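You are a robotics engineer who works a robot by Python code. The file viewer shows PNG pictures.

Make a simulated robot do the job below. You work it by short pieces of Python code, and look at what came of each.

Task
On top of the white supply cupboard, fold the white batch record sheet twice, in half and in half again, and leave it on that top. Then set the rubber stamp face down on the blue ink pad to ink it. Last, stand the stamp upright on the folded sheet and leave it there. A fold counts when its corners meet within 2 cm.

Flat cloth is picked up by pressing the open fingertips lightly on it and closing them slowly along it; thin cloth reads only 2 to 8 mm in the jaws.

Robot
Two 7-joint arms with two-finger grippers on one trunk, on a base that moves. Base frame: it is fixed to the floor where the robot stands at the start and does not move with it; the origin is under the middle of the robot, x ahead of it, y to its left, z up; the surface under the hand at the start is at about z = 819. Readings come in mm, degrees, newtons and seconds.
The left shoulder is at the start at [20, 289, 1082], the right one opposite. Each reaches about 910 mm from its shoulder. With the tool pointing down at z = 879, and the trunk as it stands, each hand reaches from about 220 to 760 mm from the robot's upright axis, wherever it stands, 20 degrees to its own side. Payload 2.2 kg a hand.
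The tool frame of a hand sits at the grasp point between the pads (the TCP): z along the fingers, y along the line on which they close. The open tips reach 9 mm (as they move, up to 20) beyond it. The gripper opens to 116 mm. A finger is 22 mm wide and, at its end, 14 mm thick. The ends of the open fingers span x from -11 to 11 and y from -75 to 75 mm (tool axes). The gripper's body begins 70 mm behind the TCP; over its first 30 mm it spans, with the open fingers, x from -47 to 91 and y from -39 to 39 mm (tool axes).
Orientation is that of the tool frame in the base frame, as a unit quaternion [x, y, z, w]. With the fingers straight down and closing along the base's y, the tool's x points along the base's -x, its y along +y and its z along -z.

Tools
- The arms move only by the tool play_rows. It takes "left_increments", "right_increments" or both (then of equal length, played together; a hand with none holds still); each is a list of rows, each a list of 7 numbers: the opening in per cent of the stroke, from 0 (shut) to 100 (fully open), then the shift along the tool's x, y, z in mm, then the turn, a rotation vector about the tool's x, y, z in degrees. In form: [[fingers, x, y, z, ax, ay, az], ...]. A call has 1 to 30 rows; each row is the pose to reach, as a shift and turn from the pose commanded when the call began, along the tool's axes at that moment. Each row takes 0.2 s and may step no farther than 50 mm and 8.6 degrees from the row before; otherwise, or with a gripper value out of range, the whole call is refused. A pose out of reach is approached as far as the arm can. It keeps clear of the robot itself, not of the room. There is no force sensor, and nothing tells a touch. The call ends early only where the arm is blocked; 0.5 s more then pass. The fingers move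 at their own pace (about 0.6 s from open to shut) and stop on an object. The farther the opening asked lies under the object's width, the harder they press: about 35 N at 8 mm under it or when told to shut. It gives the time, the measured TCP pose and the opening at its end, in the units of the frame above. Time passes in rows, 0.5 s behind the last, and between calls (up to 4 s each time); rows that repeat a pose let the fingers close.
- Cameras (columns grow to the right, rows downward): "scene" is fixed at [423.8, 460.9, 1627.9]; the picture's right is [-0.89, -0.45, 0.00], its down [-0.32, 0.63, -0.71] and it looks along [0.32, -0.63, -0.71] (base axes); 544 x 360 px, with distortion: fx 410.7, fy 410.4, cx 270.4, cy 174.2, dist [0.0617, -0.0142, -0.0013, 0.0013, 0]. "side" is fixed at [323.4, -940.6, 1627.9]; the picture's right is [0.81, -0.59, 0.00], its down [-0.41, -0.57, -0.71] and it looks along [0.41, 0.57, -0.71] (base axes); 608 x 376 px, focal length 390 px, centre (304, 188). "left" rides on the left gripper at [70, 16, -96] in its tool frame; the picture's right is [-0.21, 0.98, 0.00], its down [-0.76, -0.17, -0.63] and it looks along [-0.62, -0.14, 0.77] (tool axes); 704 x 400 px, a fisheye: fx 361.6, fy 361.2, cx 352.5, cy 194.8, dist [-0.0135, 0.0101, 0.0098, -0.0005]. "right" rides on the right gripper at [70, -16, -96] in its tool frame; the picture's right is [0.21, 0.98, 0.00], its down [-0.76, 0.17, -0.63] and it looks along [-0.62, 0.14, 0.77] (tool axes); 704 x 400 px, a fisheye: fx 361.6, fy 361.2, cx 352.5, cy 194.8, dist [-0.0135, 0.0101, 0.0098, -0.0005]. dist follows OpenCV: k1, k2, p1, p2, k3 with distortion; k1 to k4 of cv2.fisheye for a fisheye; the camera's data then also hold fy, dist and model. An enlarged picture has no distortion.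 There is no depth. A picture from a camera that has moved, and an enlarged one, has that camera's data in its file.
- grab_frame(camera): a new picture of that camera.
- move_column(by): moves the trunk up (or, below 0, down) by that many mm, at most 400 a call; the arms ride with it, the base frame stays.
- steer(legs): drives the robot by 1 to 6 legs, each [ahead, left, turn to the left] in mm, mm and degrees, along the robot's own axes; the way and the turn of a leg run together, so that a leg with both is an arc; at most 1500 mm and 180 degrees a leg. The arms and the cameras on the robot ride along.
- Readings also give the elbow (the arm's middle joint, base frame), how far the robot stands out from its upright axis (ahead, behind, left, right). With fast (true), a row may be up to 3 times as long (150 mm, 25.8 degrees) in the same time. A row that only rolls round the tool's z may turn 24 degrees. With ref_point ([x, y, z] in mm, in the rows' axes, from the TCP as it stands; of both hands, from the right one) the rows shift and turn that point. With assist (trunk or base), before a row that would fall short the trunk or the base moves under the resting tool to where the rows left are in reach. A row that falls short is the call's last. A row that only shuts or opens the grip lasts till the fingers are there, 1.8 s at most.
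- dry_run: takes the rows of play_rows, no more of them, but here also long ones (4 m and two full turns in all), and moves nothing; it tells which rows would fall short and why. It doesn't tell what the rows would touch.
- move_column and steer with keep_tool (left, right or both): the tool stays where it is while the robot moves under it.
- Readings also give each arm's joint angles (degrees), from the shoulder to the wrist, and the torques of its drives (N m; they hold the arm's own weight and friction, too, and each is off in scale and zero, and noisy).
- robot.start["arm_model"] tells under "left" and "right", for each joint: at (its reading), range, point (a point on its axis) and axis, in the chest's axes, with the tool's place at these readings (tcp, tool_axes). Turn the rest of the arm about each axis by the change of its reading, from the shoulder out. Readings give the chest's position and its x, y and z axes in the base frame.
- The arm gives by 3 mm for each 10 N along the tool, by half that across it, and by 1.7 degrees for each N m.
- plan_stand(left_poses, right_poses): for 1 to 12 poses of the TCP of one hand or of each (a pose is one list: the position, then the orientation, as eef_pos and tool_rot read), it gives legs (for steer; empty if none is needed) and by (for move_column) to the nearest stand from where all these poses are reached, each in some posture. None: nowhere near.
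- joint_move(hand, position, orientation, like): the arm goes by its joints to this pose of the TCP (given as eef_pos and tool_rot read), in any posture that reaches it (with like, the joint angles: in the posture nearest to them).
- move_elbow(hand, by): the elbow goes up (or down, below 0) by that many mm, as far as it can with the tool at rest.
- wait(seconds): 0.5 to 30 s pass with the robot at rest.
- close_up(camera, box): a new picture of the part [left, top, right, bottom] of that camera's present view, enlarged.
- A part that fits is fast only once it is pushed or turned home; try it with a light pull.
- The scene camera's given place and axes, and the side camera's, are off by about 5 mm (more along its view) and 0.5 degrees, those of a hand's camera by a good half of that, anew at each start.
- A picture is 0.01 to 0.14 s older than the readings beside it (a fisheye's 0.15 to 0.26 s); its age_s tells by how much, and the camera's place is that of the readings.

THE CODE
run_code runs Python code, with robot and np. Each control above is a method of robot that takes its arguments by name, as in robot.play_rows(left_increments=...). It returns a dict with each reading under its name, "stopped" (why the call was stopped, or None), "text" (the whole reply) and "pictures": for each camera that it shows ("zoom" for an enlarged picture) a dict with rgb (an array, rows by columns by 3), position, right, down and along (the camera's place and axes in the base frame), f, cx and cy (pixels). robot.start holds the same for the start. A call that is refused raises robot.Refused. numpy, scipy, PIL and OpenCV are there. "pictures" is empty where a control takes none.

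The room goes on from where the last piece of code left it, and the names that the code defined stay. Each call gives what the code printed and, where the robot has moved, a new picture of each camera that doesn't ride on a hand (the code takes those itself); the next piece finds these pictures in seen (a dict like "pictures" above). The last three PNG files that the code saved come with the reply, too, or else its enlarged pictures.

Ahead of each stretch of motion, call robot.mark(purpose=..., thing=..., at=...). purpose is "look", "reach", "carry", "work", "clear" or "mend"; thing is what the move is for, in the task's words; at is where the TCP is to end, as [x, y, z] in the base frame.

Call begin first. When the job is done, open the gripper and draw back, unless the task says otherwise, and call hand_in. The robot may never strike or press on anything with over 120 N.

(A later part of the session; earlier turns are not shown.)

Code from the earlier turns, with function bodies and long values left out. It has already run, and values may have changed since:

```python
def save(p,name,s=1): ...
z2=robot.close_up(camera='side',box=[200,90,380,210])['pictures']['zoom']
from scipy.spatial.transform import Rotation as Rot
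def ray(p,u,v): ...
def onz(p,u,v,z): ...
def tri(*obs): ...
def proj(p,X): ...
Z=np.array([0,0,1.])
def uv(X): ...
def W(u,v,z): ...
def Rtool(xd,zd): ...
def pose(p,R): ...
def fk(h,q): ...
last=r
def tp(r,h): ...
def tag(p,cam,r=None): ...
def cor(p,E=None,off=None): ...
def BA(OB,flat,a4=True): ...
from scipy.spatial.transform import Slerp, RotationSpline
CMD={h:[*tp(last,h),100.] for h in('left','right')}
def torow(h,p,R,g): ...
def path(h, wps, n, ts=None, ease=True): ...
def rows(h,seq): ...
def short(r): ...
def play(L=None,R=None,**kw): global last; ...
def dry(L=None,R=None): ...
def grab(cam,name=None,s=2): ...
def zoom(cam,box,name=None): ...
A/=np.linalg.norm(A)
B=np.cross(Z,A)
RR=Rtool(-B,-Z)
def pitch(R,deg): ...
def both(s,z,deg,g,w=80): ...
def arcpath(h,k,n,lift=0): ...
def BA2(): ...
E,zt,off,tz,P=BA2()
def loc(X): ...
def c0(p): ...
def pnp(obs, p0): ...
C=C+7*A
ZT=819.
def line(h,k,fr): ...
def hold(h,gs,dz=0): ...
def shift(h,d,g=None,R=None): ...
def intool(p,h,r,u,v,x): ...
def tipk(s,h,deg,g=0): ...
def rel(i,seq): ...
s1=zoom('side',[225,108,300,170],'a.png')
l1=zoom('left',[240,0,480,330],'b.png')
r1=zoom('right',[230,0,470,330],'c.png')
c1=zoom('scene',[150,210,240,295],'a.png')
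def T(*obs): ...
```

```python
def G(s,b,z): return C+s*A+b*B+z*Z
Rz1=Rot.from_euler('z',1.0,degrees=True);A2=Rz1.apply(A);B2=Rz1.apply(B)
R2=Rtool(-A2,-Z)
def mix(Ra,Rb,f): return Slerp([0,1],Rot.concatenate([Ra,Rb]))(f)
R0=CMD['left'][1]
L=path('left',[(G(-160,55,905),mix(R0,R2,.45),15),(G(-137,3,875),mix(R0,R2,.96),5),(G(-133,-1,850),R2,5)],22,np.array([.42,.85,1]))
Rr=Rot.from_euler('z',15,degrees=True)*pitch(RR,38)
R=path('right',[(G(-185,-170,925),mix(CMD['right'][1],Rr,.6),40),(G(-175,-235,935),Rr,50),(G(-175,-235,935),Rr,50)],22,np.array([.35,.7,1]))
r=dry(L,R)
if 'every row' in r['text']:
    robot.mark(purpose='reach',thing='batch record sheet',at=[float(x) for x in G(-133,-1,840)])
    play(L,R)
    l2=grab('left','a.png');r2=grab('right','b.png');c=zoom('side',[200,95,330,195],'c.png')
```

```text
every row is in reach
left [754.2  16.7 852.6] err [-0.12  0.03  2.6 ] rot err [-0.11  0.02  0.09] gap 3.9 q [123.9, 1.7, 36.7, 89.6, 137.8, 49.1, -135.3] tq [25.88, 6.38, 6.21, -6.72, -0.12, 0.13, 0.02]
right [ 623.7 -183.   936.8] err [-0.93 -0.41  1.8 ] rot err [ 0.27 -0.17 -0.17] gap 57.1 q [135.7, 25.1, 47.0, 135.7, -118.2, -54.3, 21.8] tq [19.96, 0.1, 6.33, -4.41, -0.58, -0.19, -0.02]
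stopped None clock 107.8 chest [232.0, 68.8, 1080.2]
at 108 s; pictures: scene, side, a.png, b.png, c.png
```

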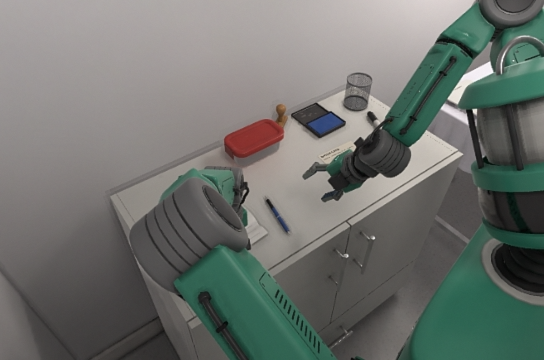

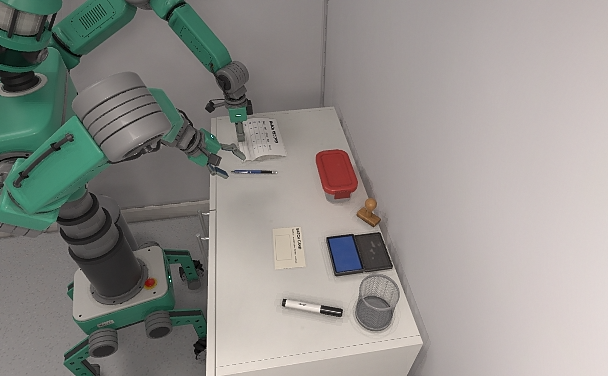

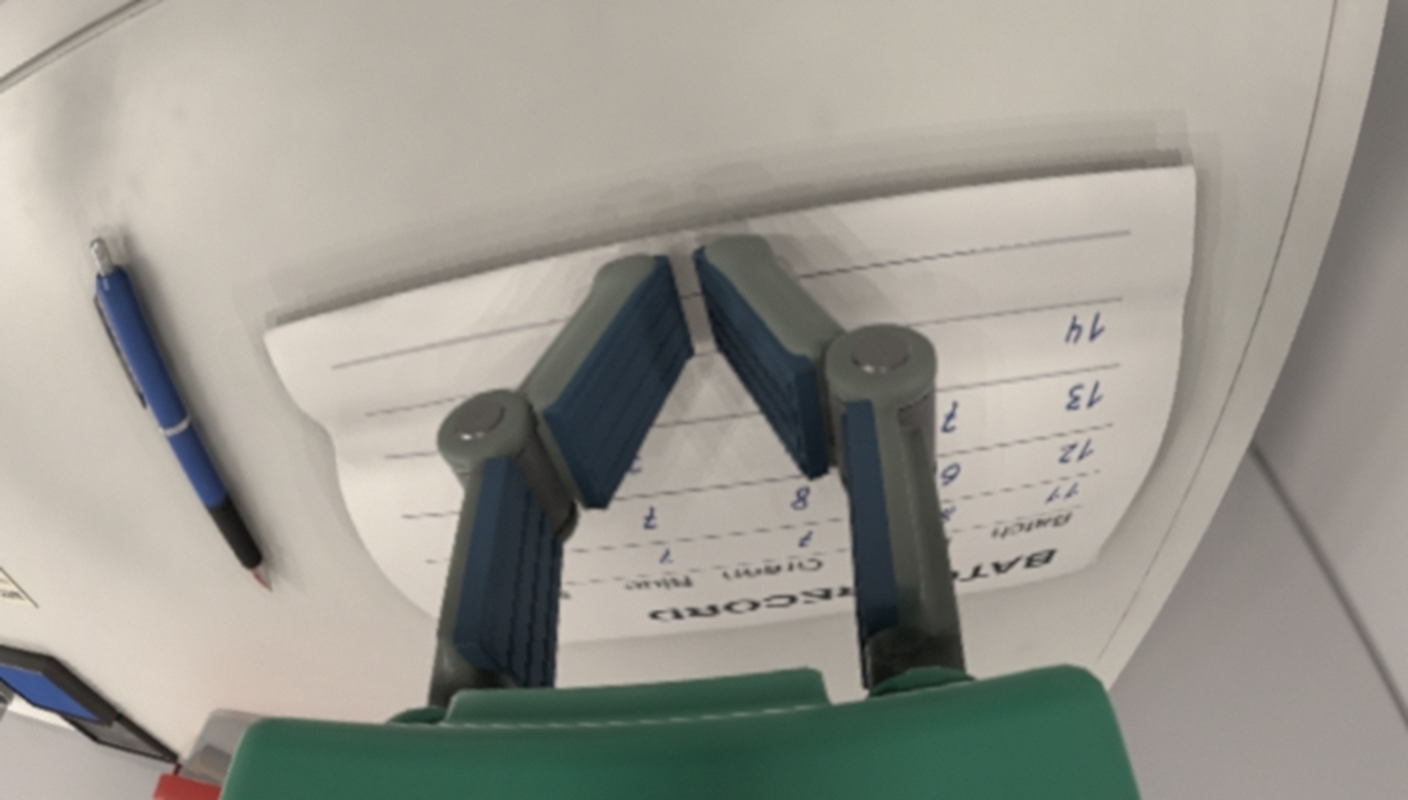

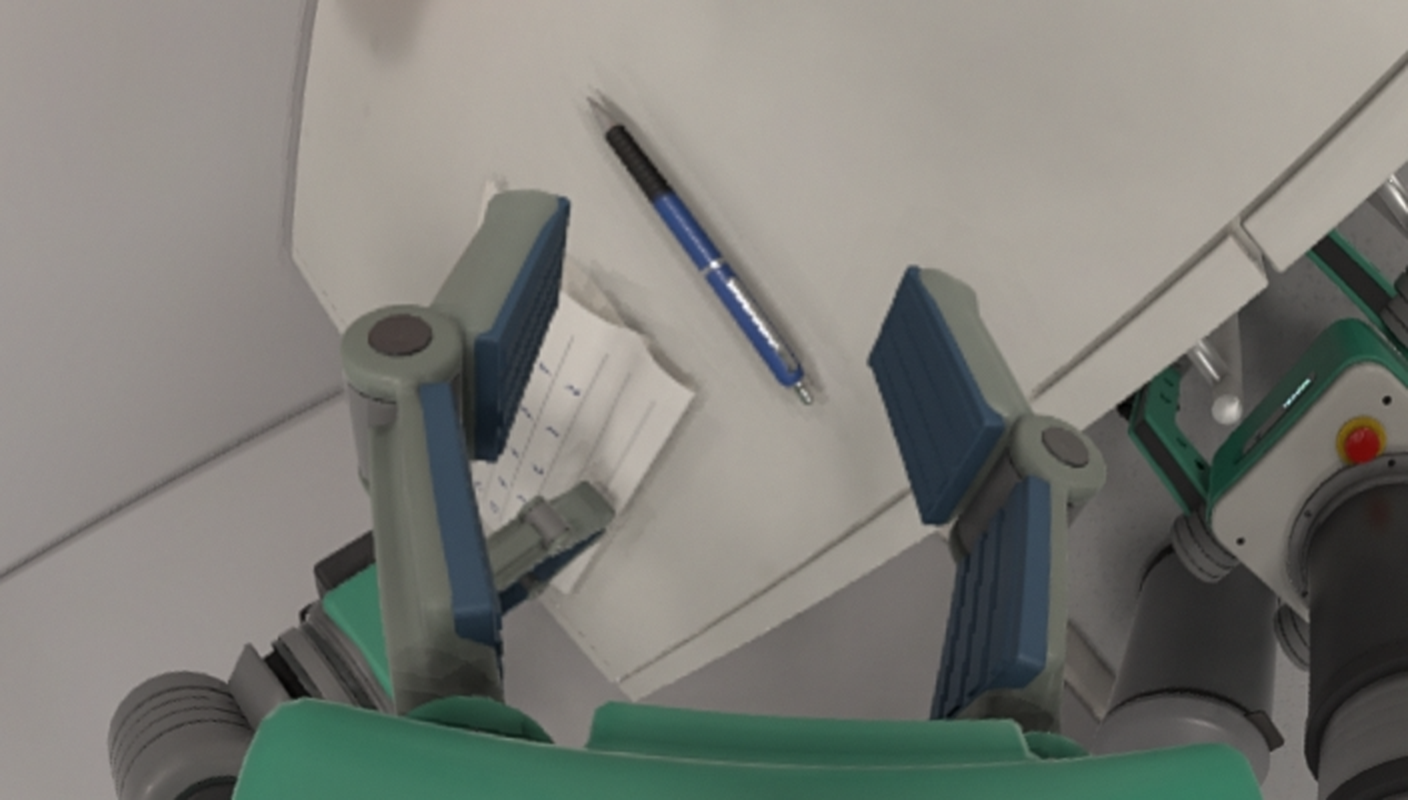

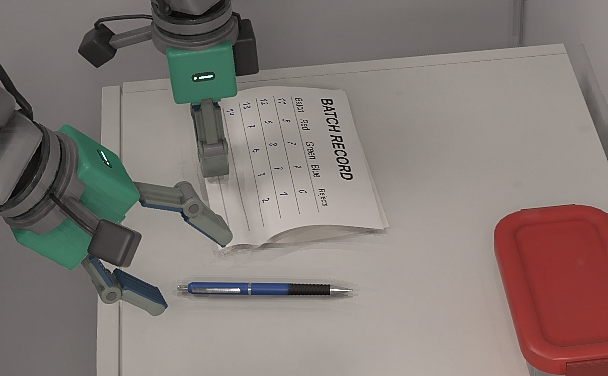

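```python
print(loc(onz(c0(l2),266/2,333/2,824)),loc(onz(c0(l2),1195/2,166/2,825)))
def zc(g): return float(np.interp(g,[0,18,37,49,62,81,100],[840.3,841.2,841.3,840.5,839,835.2,830.6]))
robot.mark(purpose='work',thing='batch record sheet',at=[float(x) for x in G(-133,-1,836)])
L=[(G(-133.5,-1,z),R2,5) for z in (845,840,837)]
L+=[(G(-133.5,-1,zc(g)-3.8),R2,g) for g in (24,44)]
play(L)
grab('left','a.png');c=zoom('side',[215,105,305,175],'c.png')
```

```text
[-140.06 -103.6   824.  ] [-142.61  100.24  825.  ]
left [754.4  17.5 841.4] err [0.54 0.64 4.37] rot err [-0.02 -0.11 -0.02] gap 49.7 q [122.9, 1.5, 36.2, 89.8, 136.8, 47.9, -134.6] tq [22.59, 4.27, 5.47, -5.15, -0.06, 0.23, 0.03]
right [ 623.4 -182.8  936.9] err [-1.23 -0.21  1.9 ] rot err [ 0.27 -0.17 -0.17] gap 57.1 q [135.7, 25.1, 47.0, 135.7, -118.2, -54.3, 21.8] tq [20.21, 0.04, 6.2, -4.37, -0.64, -0.26, -0.11]
stopped None clock 114.8 chest [231.5, 68.9, 1080.2]
at 115 s; pictures: scene, side, a.png, c.png
```

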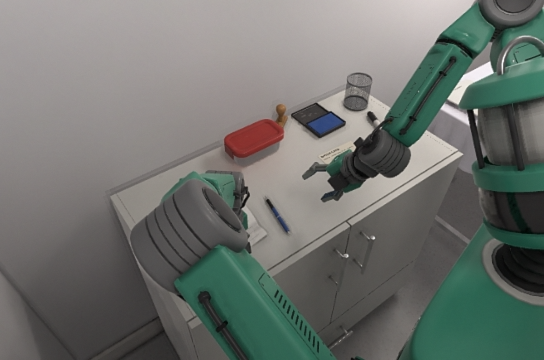

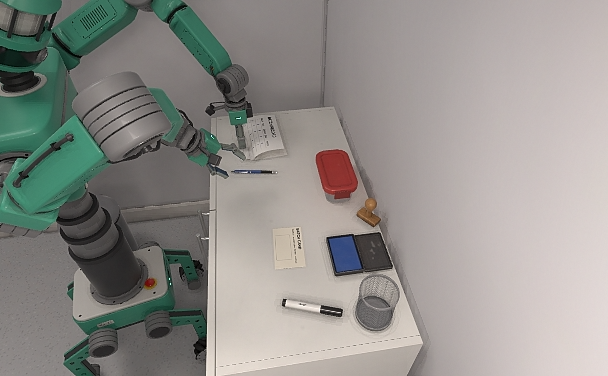

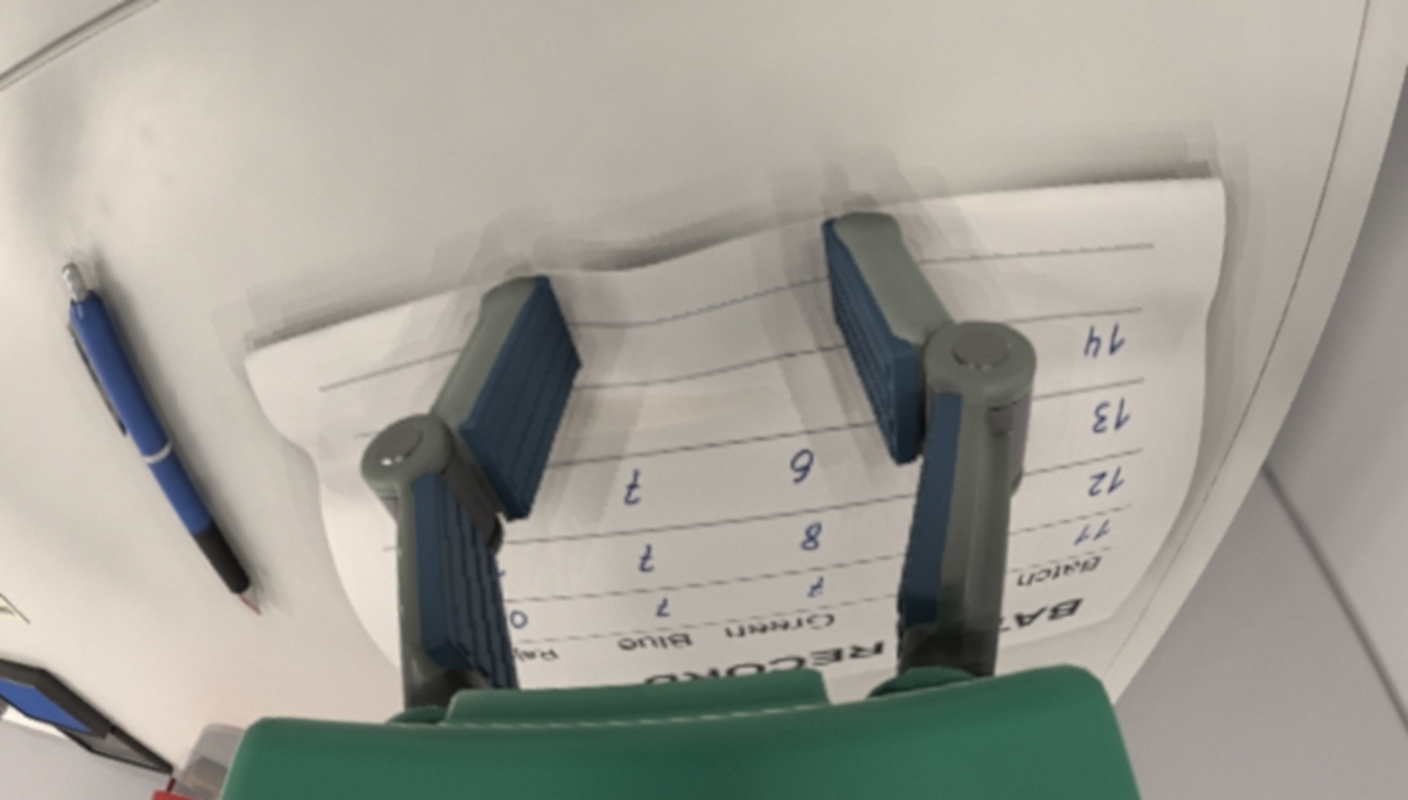

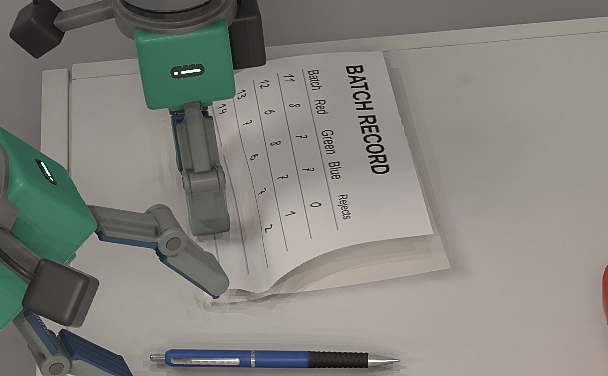

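```python
L=[(G(-133.5,-1,zc(g-6)-3.5),R2,g) for g in (58,72,86,100)]+[(G(-133.5,-1,zc(100)-3.3),R2,100)]
play(L)
grab('left','a.png')
L=path('left',[(G(-128,-1,850),R2,100),(G(-100,-1.5,872),R2,66)],6)
robot.mark(purpose='reach',thing='batch record sheet',at=[float(x) for x in G(-85,-2,838)])
play(L)
l3=grab('left','b.png');c=zoom('side',[215,105,305,175],'c.png')
```

```text
left [753.   17.2 830.2] err [-0.86  0.34  2.9 ] rot err [ 0.   -0.   -0.02] gap 114.4 q [121.8, 1.2, 36.0, 89.6, 136.1, 47.2, -134.2] tq [24.22, 4.86, 5.62, -5.58, -0.1, 0.21, 0.09]
right [ 623.5 -182.8  937. ] err [-1.13 -0.21  2.  ] rot err [ 0.27 -0.17 -0.17] gap 57.1 q [135.7, 25.1, 47.0, 135.7, -118.2, -54.3, 21.8] tq [19.47, 0.39, 6.04, -4.33, -0.71, -0.21, -0.08]
stopped None clock 117.5 chest [231.8, 68.8, 1080.2]
left [783.3   2.7 873.7] err [-1.23 -0.67  1.7 ] rot err [0.27 0.18 0.09] gap 75.1 q [122.0, 1.5, 38.9, 81.2, 138.8, 55.9, -139.0] tq [26.72, 6.52, 6.51, -7.62, -0.11, 0.26, 0.03]
right [ 623.8 -182.9  936.7] err [-0.83 -0.31  1.7 ] rot err [ 0.27 -0.17 -0.17] gap 57.1 q [135.6, 25.1, 47.0, 135.7, -118.3, -54.3, 21.9] tq [20.84, -0.12, 5.26, -4.17, -0.66, -0.25, -0.02]
stopped None clock 119.4 chest [232.2, 68.7, 1080.6]
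at 120 s; pictures: scene, side, a.png, b.png, c.png
```

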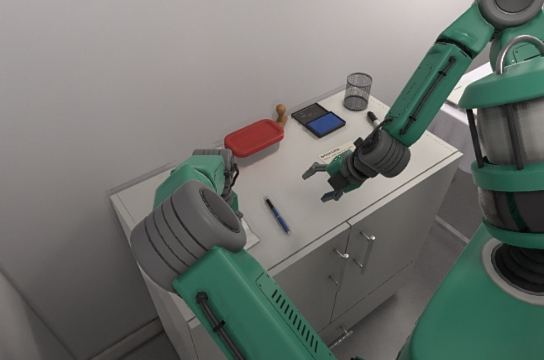

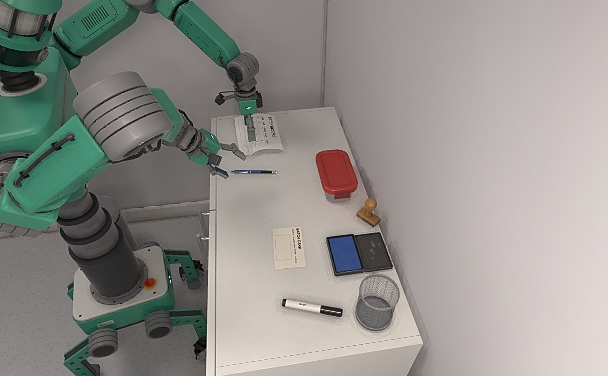

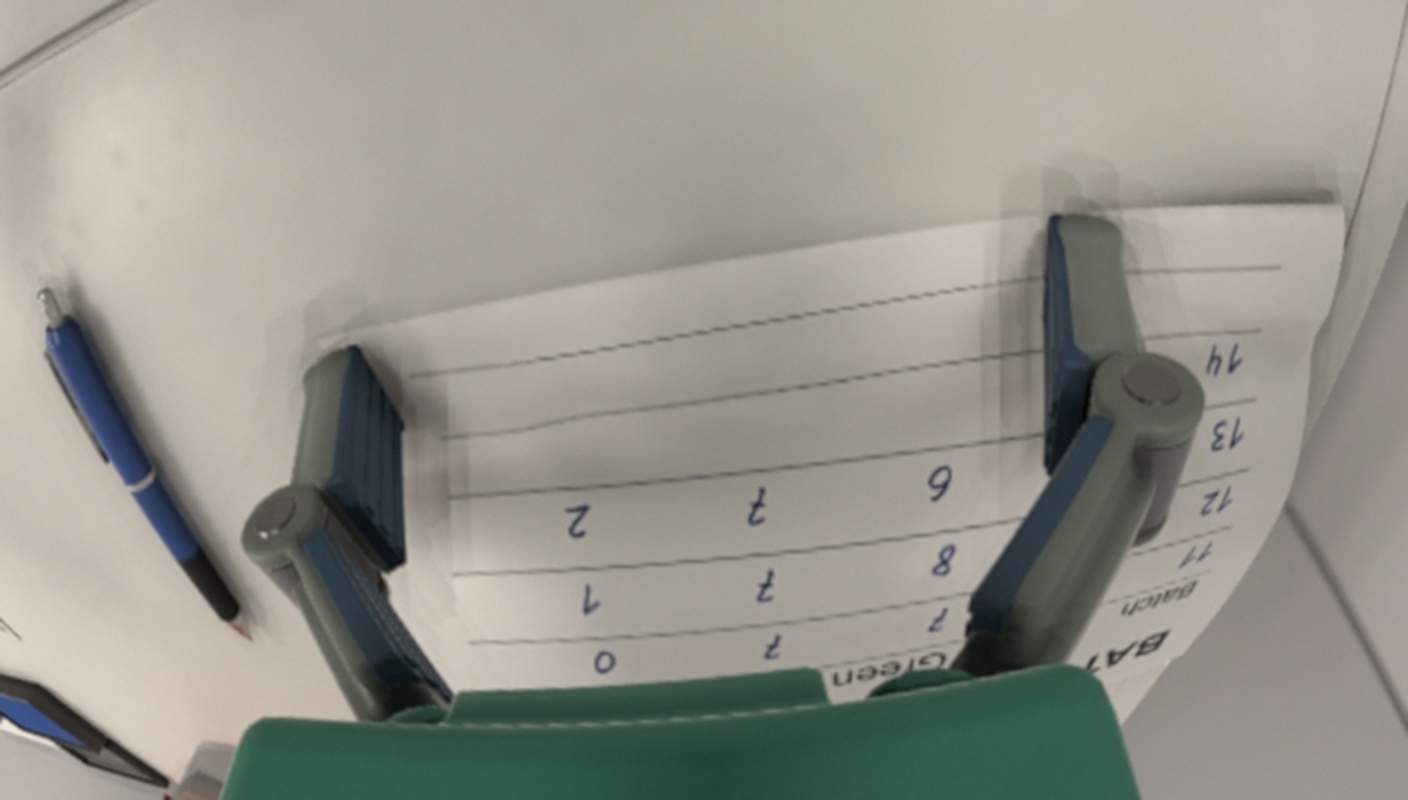

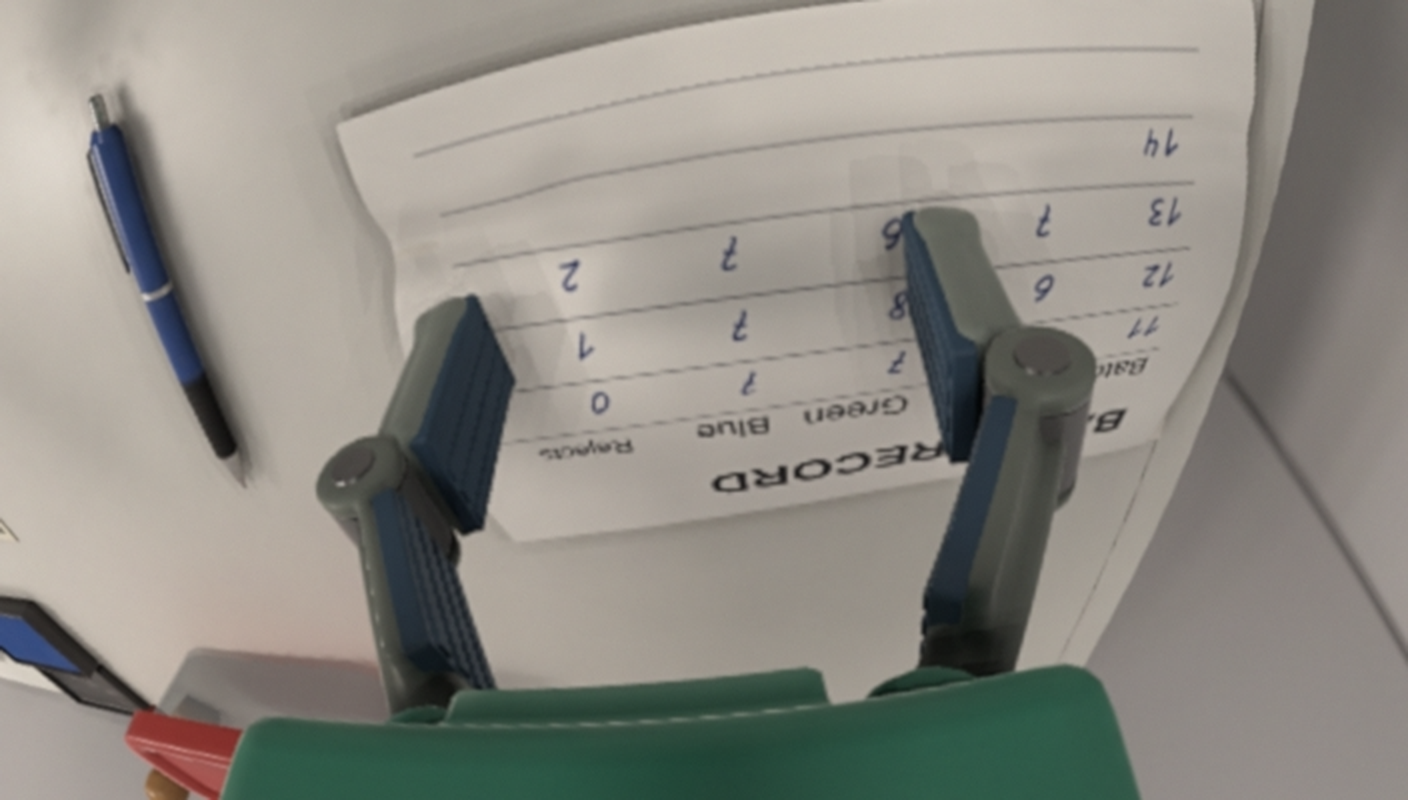

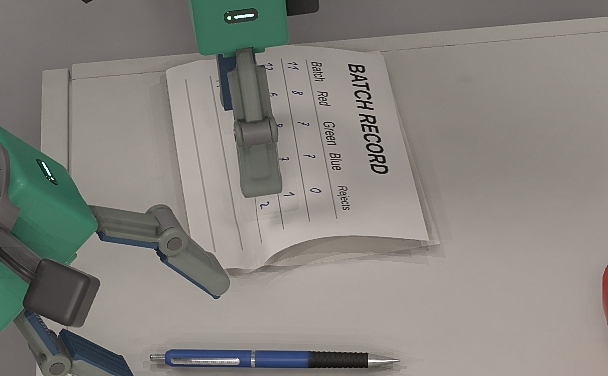

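```python
s1=zoom('side',[225,105,300,167],'a.png');l1=zoom('left',[150,0,650,290],'b.png');r1=zoom('right',[220,50,400,330],'c.png')
```

```text
at 120 s; pictures: a.png, b.png, c.png
```

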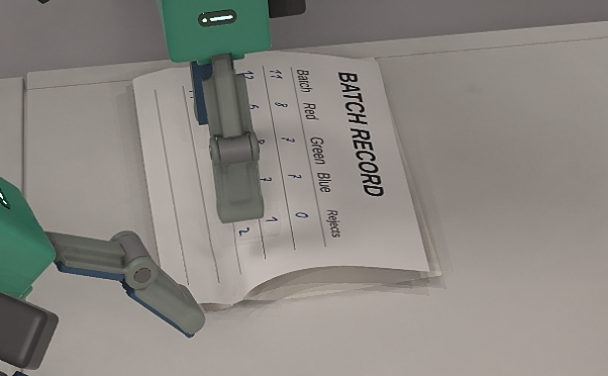

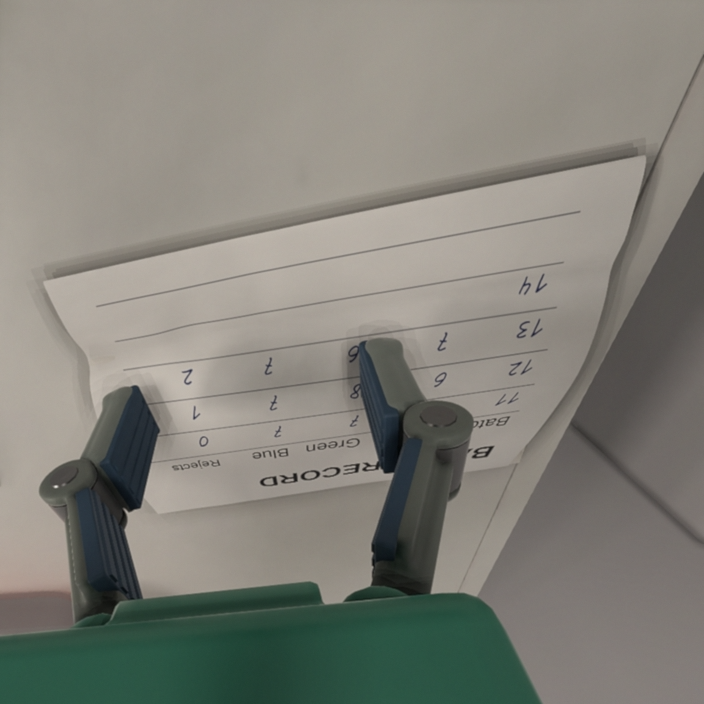

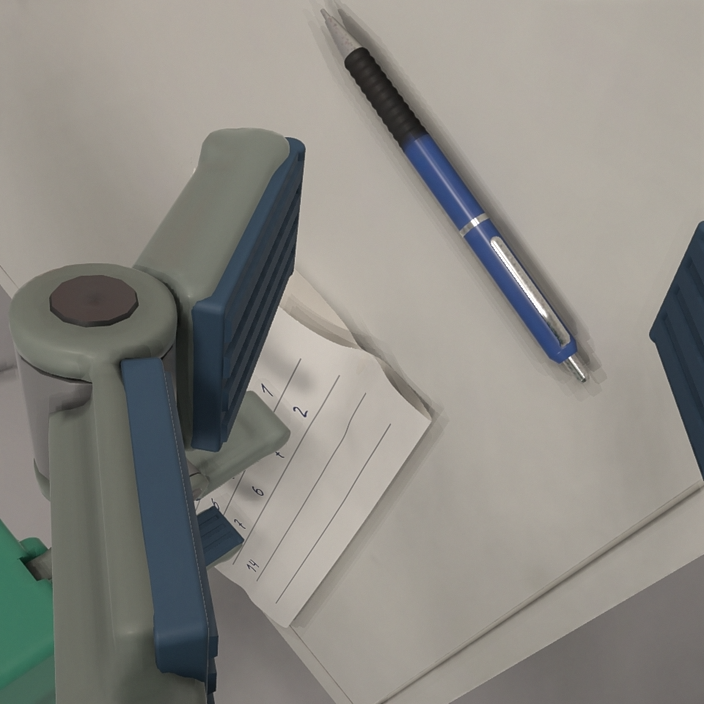

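```python
print('crease L',T((l1,646,155),(s1,132,78),(r1,287,627)),loc(onz(c0(l1),646,155,824)))
print('crease R',T((l1,43,281),(r1,431,421)),loc(onz(c0(l1),43,281,824)))
print('free R top',T((l1,159,513),(s1,430,271)),'bot',loc(onz(c0(s1),441,275,820)))
print('free L top',T((l1,517,463),(s1,376,57)))
print('line ends',T((l1,96,306),(r1,390,424)),T((l1,580,211),(r1,277,603)))
print('line ends',T((l1,123,369),(r1,339,376),(s1,242,287)),T((l1,557,307),(r1,234,566)))
print('tips',[loc(onz(c0(l1),u,v,856.5)) for u,v in [(138,385),(160,430),(360,342),(364,390)]],loc(tp(last,'left')[0]))
def roll(R,deg): return Rot.from_rotvec(-A2*np.radians(deg))*R
print(roll(R2,50).apply([0,0,1])@B)
def tk(s,b,h,deg,g=0):
    R=roll(R2,deg);return (G(s,b,ZT+h)-R.apply([0,0,19]),R,g)
dry([tk(-90,27,0,0),tk(-90,27,90,0),tk(-90,0,85,58),tk(-90,60,18,54),tk(-90,110,50,50)])
```

```text
crease L (array([-142.29,  124.1 ,  830.06]), [0.6, 0.6, 0.2]) [-140.58  129.52  824.  ]
crease R (array([-143.79,  -75.94,  824.73]), [0.3, 0.3]) [-143.36  -76.44  824.  ]
free R top (array([ -5.84, -82.46, 826.2 ]), [0.2, 0.2]) bot [  0.27 -79.71 820.  ]
free L top (array([  0.46, 128.62, 818.82]), [0.5, 0.5])
line ends (array([-131.54,  -59.65,  826.95]), [0.1, 0.1]) (array([-131.05,  108.41,  832.8 ]), [0.3, 0.3])
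line ends (array([-103.54,  -62.64,  824.44]), [1.1, 5.3, 5.8]) (array([-101.8 ,  107.32,  837.92]), [0.1, 0.1])
tips [array([-110.3 ,  -43.25,  856.5 ]), array([-89.34, -43.02, 856.5 ]), array([-111.49,   34.36,  856.5 ]), array([-92.52,  35.45, 856.5 ])] [-100.87   -2.6   873.7 ]
-0.7659277708398713
every row is in reach
at 120 s; pictures: scene, side
```

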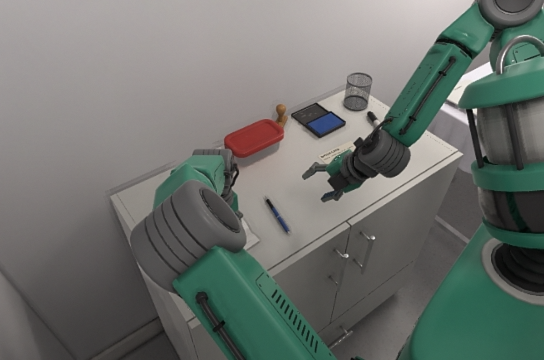

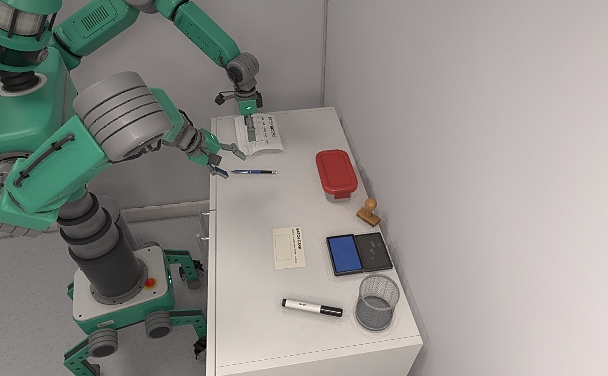

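```python
Rz1=Rot.from_euler('z',-0.5,degrees=True);A2=Rz1.apply(A);B2=Rz1.apply(B);R2=Rtool(-A2,-Z)
robot.mark(purpose='reach',thing='batch record sheet',at=[float(x) for x in G(-87,26,836)])
L=path('left',[(G(-88,25,868),R2,62),(G(-87,26,848),R2,62),(G(-87,26,835.5),R2,62)],9,np.array([.4,.68,1]))
play(L)
l4=grab('left','a.png')
```

```text
left [806.2  24.1 839.5] err [-1.    0.45  4.  ] rot err [0.  0.  0.2] gap 70.8 q [117.8, 3.3, 37.0, 79.1, 136.6, 53.6, -142.7] tq [24.82, 3.02, 6.22, -6.36, -0.07, -0.11, 0.1]
right [ 623.6 -182.7  936.9] err [-1.03 -0.11  1.9 ] rot err [ 0.27 -0.17 -0.17] gap 57.1 q [135.6, 25.0, 47.0, 135.7, -118.4, -54.4, 22.0] tq [19.98, -0.09, 6.19, -3.96, -0.68, -0.26, -0.06]
stopped None clock 121.5 chest [230.7, 68.1, 1080.1]
at 122 s; pictures: scene, side, a.png
```

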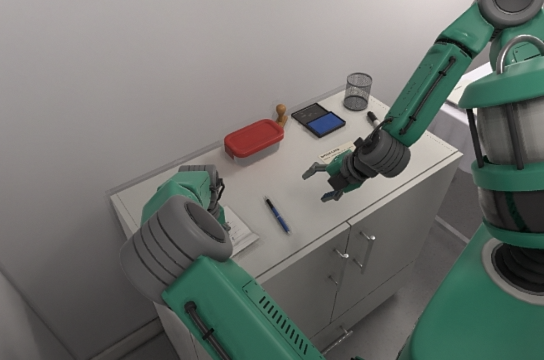

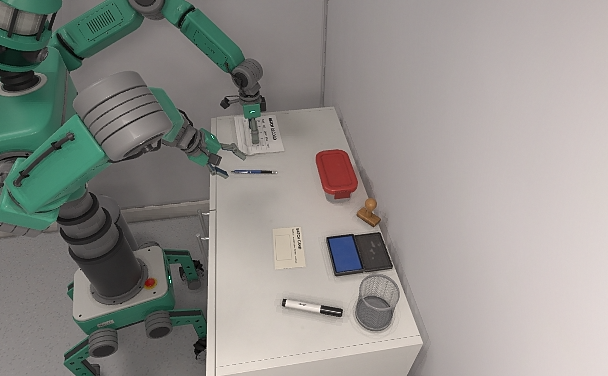

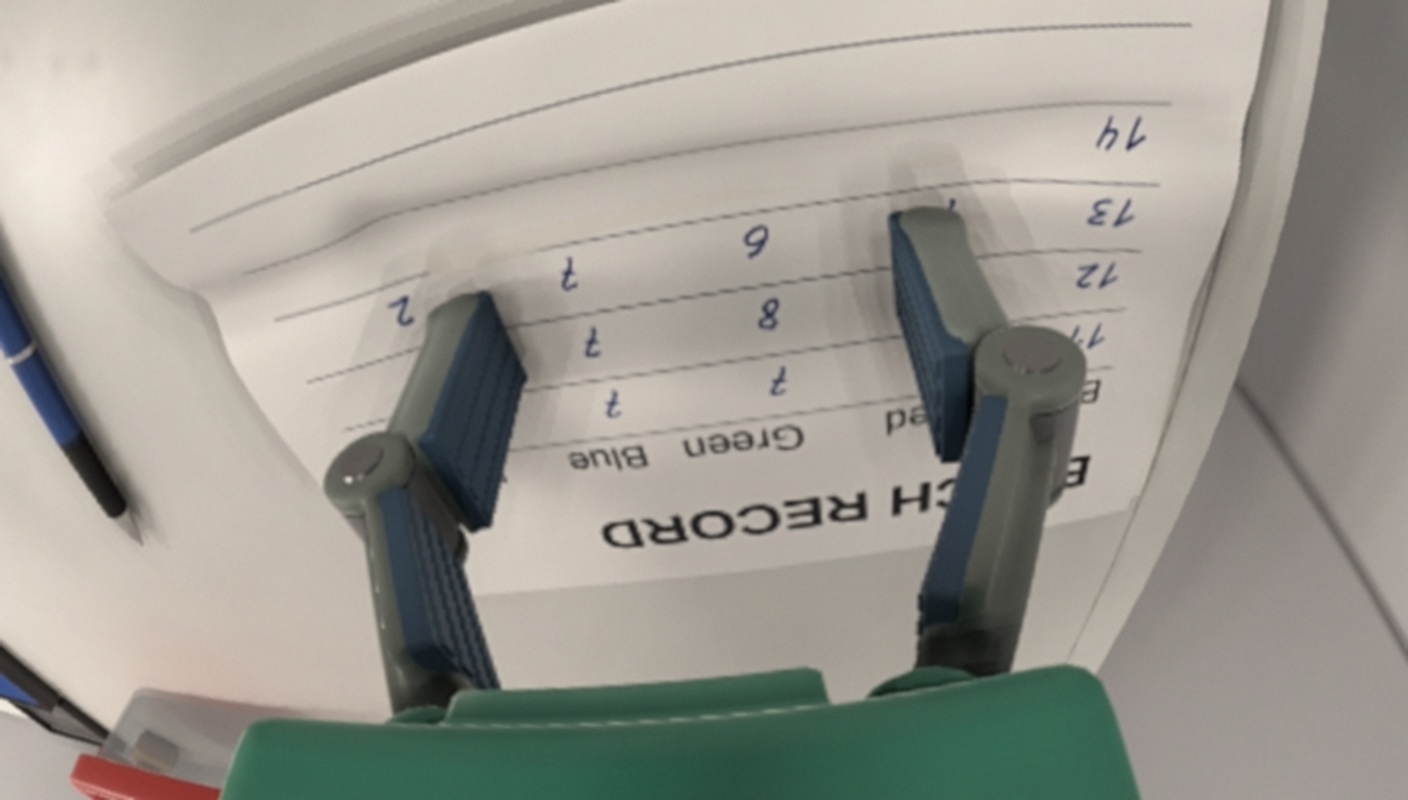

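```python
print([loc(onz(c0(l4),u/2,v/2,z)) for u,v,z in [(1140,250,826),(305,380,826),(1140,250,822),(305,380,822),(487,291,822),(890,214,822)]])
robot.mark(purpose='work',thing='batch record sheet',at=[float(x) for x in G(-87,26,837)])
L=[(G(-87,26,zc(g)-3.6),R2,g) for g in (55,48,42)]
play(L)
l5=grab('left','a.png');s1=zoom('side',[225,105,300,167],'b.png');r1=zoom('right',[220,110,400,330],'c.png')
```

```text
[array([-86.27, 108.02, 826.  ]), array([-91.55, -58.49, 826.  ]), array([-83.61, 110.54, 822.  ]), array([-89.1 , -62.34, 822.  ]), array([-99.07, -11.78, 822.  ]), array([-98.54,  60.73, 822.  ])]
left [806.9  24.2 841.3] err [-0.3   0.55  3.93] rot err [-0.02 -0.11  0.2 ] gap 46.0 q [117.9, 3.4, 37.1, 79.1, 136.5, 53.7, -142.7] tq [25.52, 4.48, 5.71, -5.57, -0.16, 0.14, 0.07]
right [ 623.5 -182.7  936.8] err [-1.13 -0.11  1.8 ] rot err [ 0.27 -0.17 -0.17] gap 57.1 q [135.5, 25.0, 46.9, 135.7, -118.4, -54.3, 22.0] tq [20.62, 0.4, 6.04, -3.7, -0.69, -0.28, 0.0]
stopped None clock 123.2 chest [230.5, 68.1, 1080.1]
at 123 s; pictures: scene, side, a.png, b.png, c.png
```

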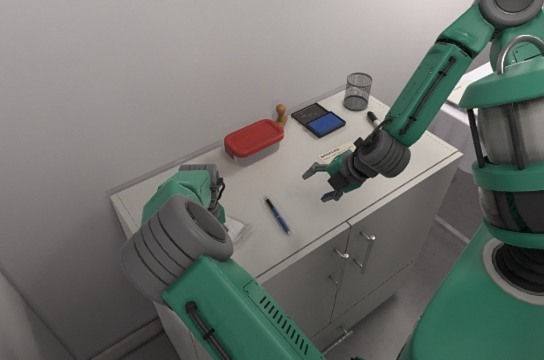

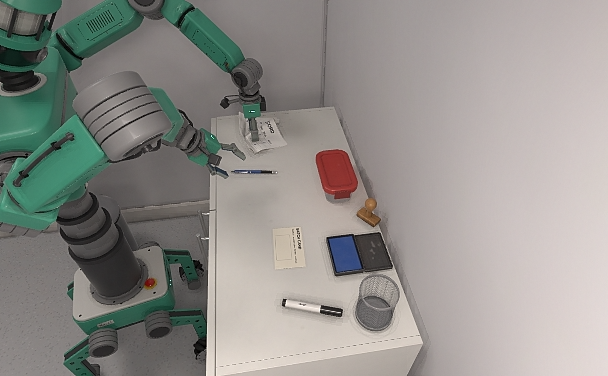

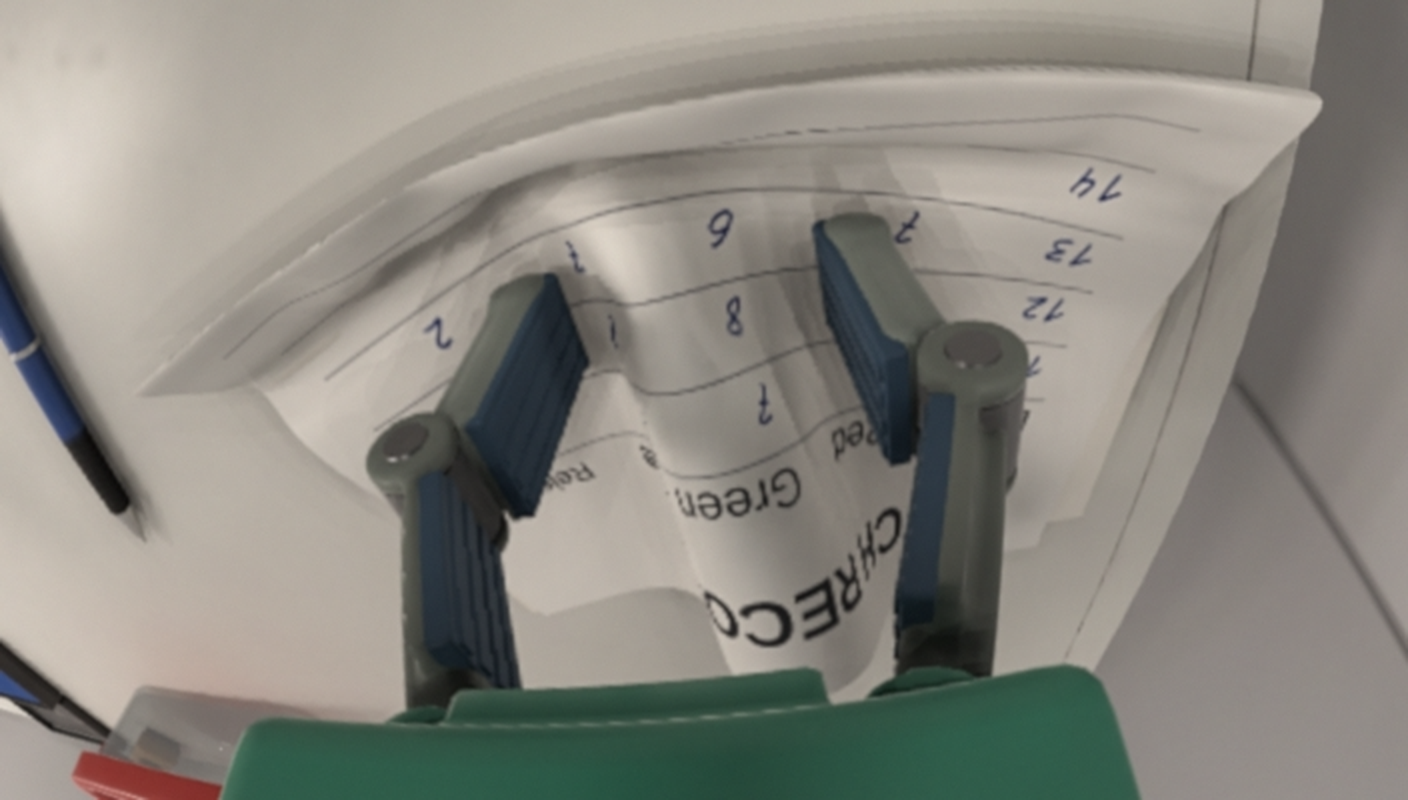

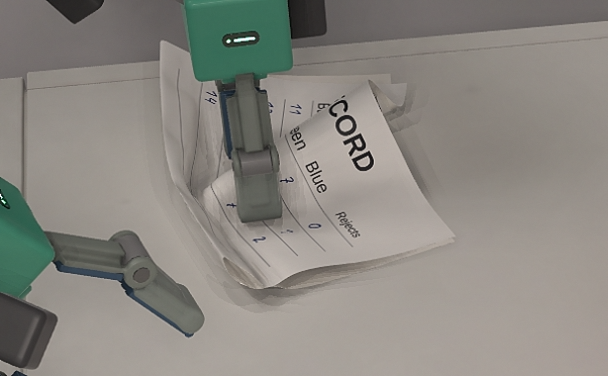

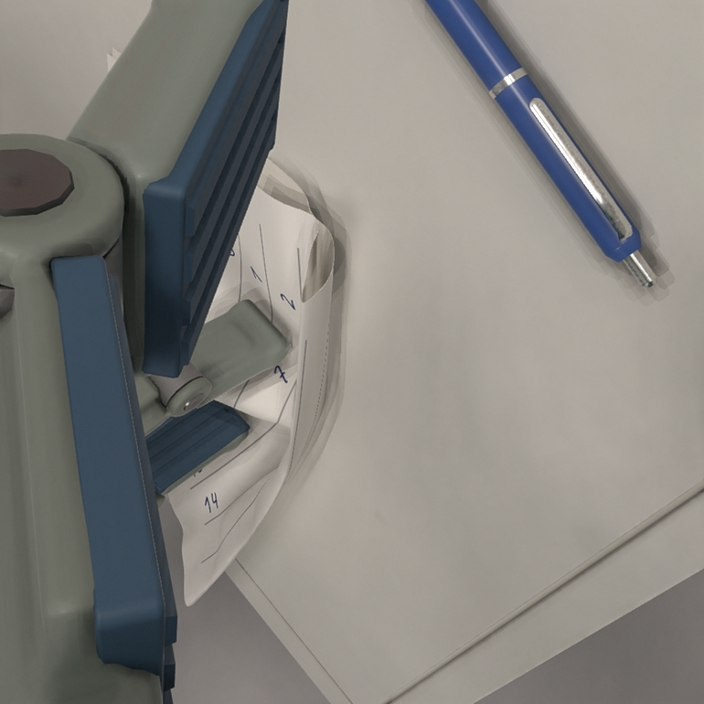

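```python
robot.mark(purpose='mend',thing='batch record sheet',at=[float(x) for x in G(-120,26,872)])
L=[(G(-87,26,zc(g)-3.2),R2,g) for g in (49,56,64)]+[(G(-87,26,zc(64)-4),R2,64)]*2
play(L)
l5=grab('left','a.png')
L=path('left',[(G(-87,26,858),R2,64),(G(-104,26,880),R2,70)],6)
play(L)
l6=grab('left','b.png');s1=zoom('side',[225,105,300,167],'c.png')
```

```text
left [806.8  24.9 839.1] err [-0.4   1.25  4.5 ] rot err [-0.02 -0.11  0.2 ] gap 72.9 q [117.7, 3.3, 37.1, 79.1, 136.3, 53.6, -142.5] tq [23.76, 3.65, 5.59, -5.44, -0.16, 0.3, 0.1]
right [ 623.4 -182.9  937. ] err [-1.23 -0.31  2.  ] rot err [ 0.27 -0.17 -0.17] gap 57.1 q [135.5, 25.0, 46.9, 135.7, -118.4, -54.3, 22.0] tq [19.57, 0.2, 5.93, -4.26, -0.7, -0.26, -0.06]
stopped None clock 124.9 chest [230.4, 68.0, 1080.1]
left [791.6  30.6 881.6] err [0.07 0.34 1.6 ] rot err [ 0.11 -0.02  0.2 ] gap 82.7 q [123.7, 4.9, 38.1, 83.8, 137.9, 55.7, -141.7] tq [25.99, 4.14, 7.03, -7.41, -0.02, 0.16, 0.0]
right [ 622.8 -182.2  936. ] err [-1.83  0.39  1.  ] rot err [ 0.27 -0.17 -0.17] gap 57.1 q [135.8, 25.1, 47.0, 135.8, -118.1, -54.3, 21.8] tq [19.96, -0.14, 6.17, -3.97, -0.72, -0.27, 0.0]
stopped None clock 127.2 chest [230.9, 68.5, 1079.8]
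at 127 s; pictures: scene, side, a.png, b.png, c.png
```

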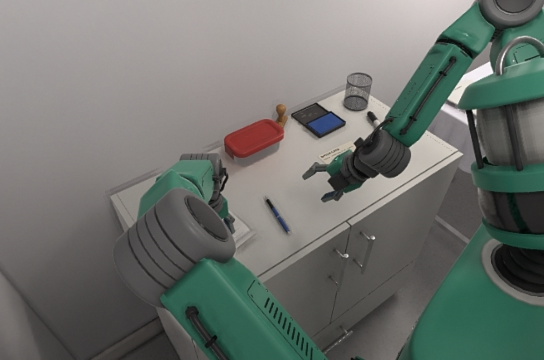

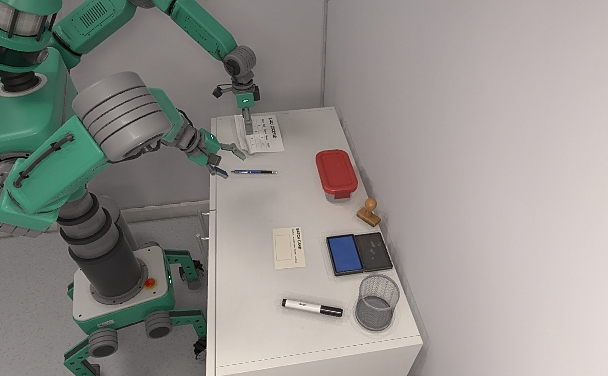

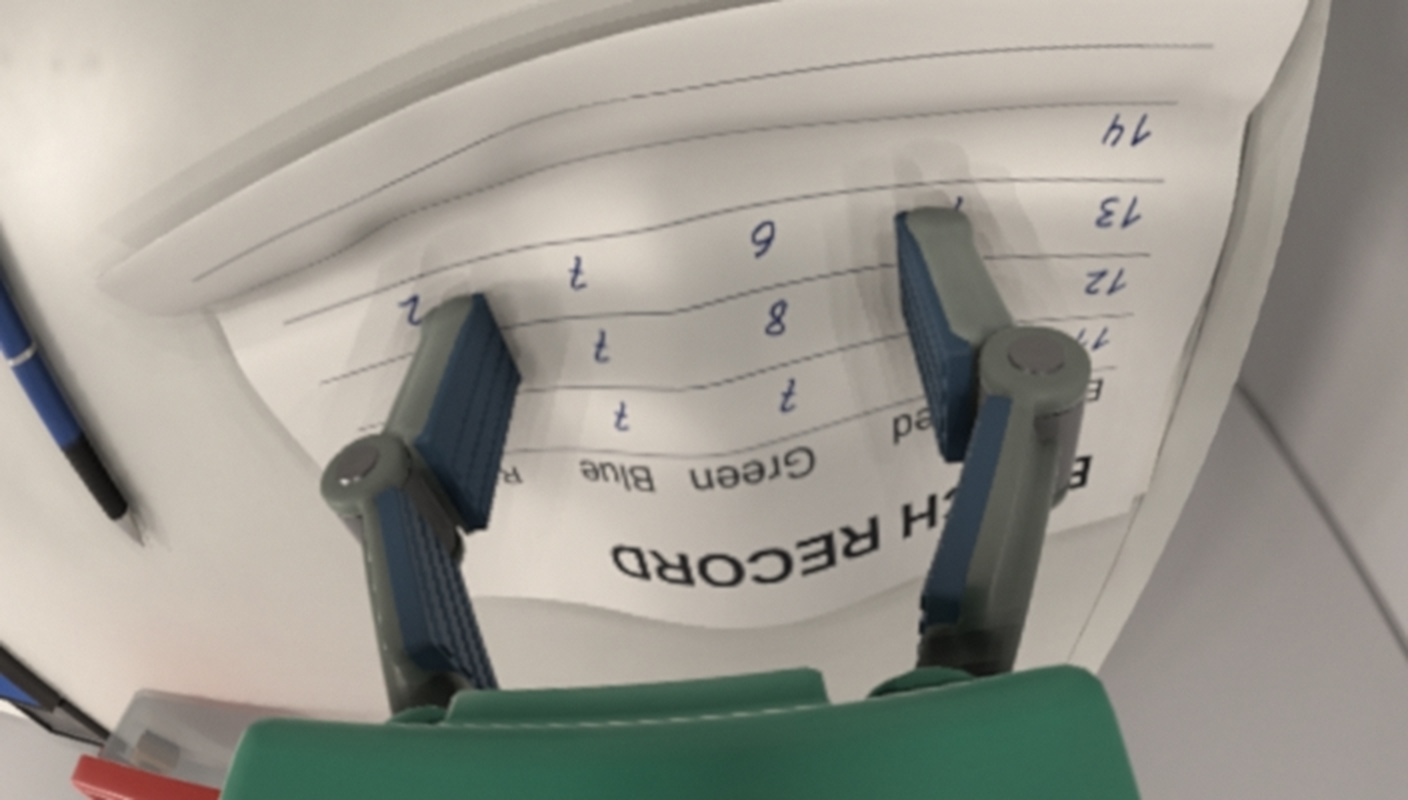

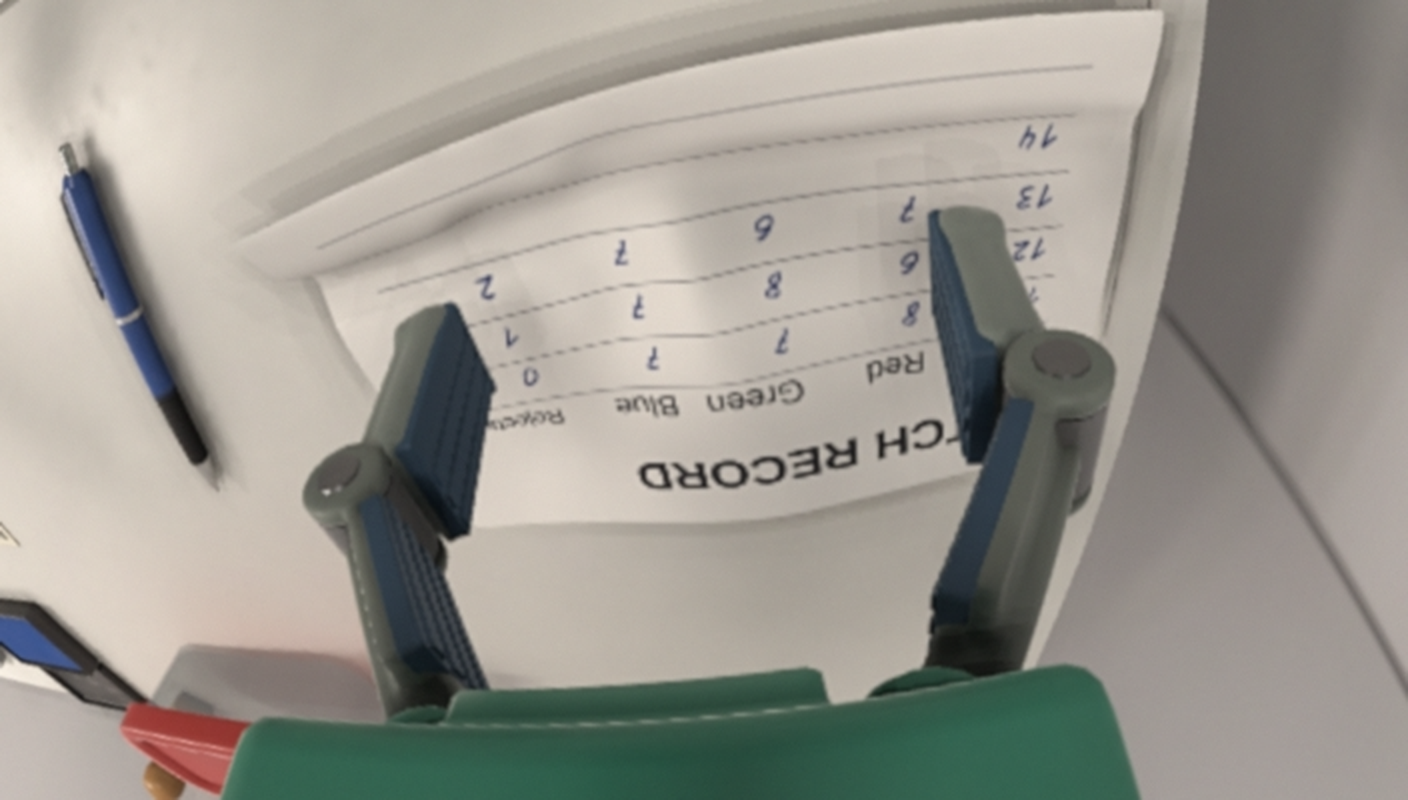

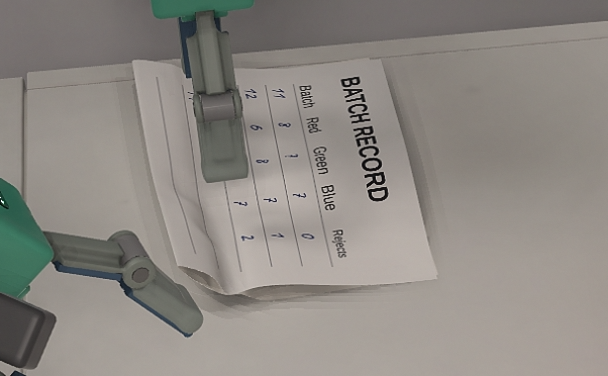

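```python
r1=zoom('right',[220,110,400,330],'a.png');l1=zoom('left',[100,0,620,290],'b.png')
```

```text
at 127 s; pictures: a.png, b.png
```

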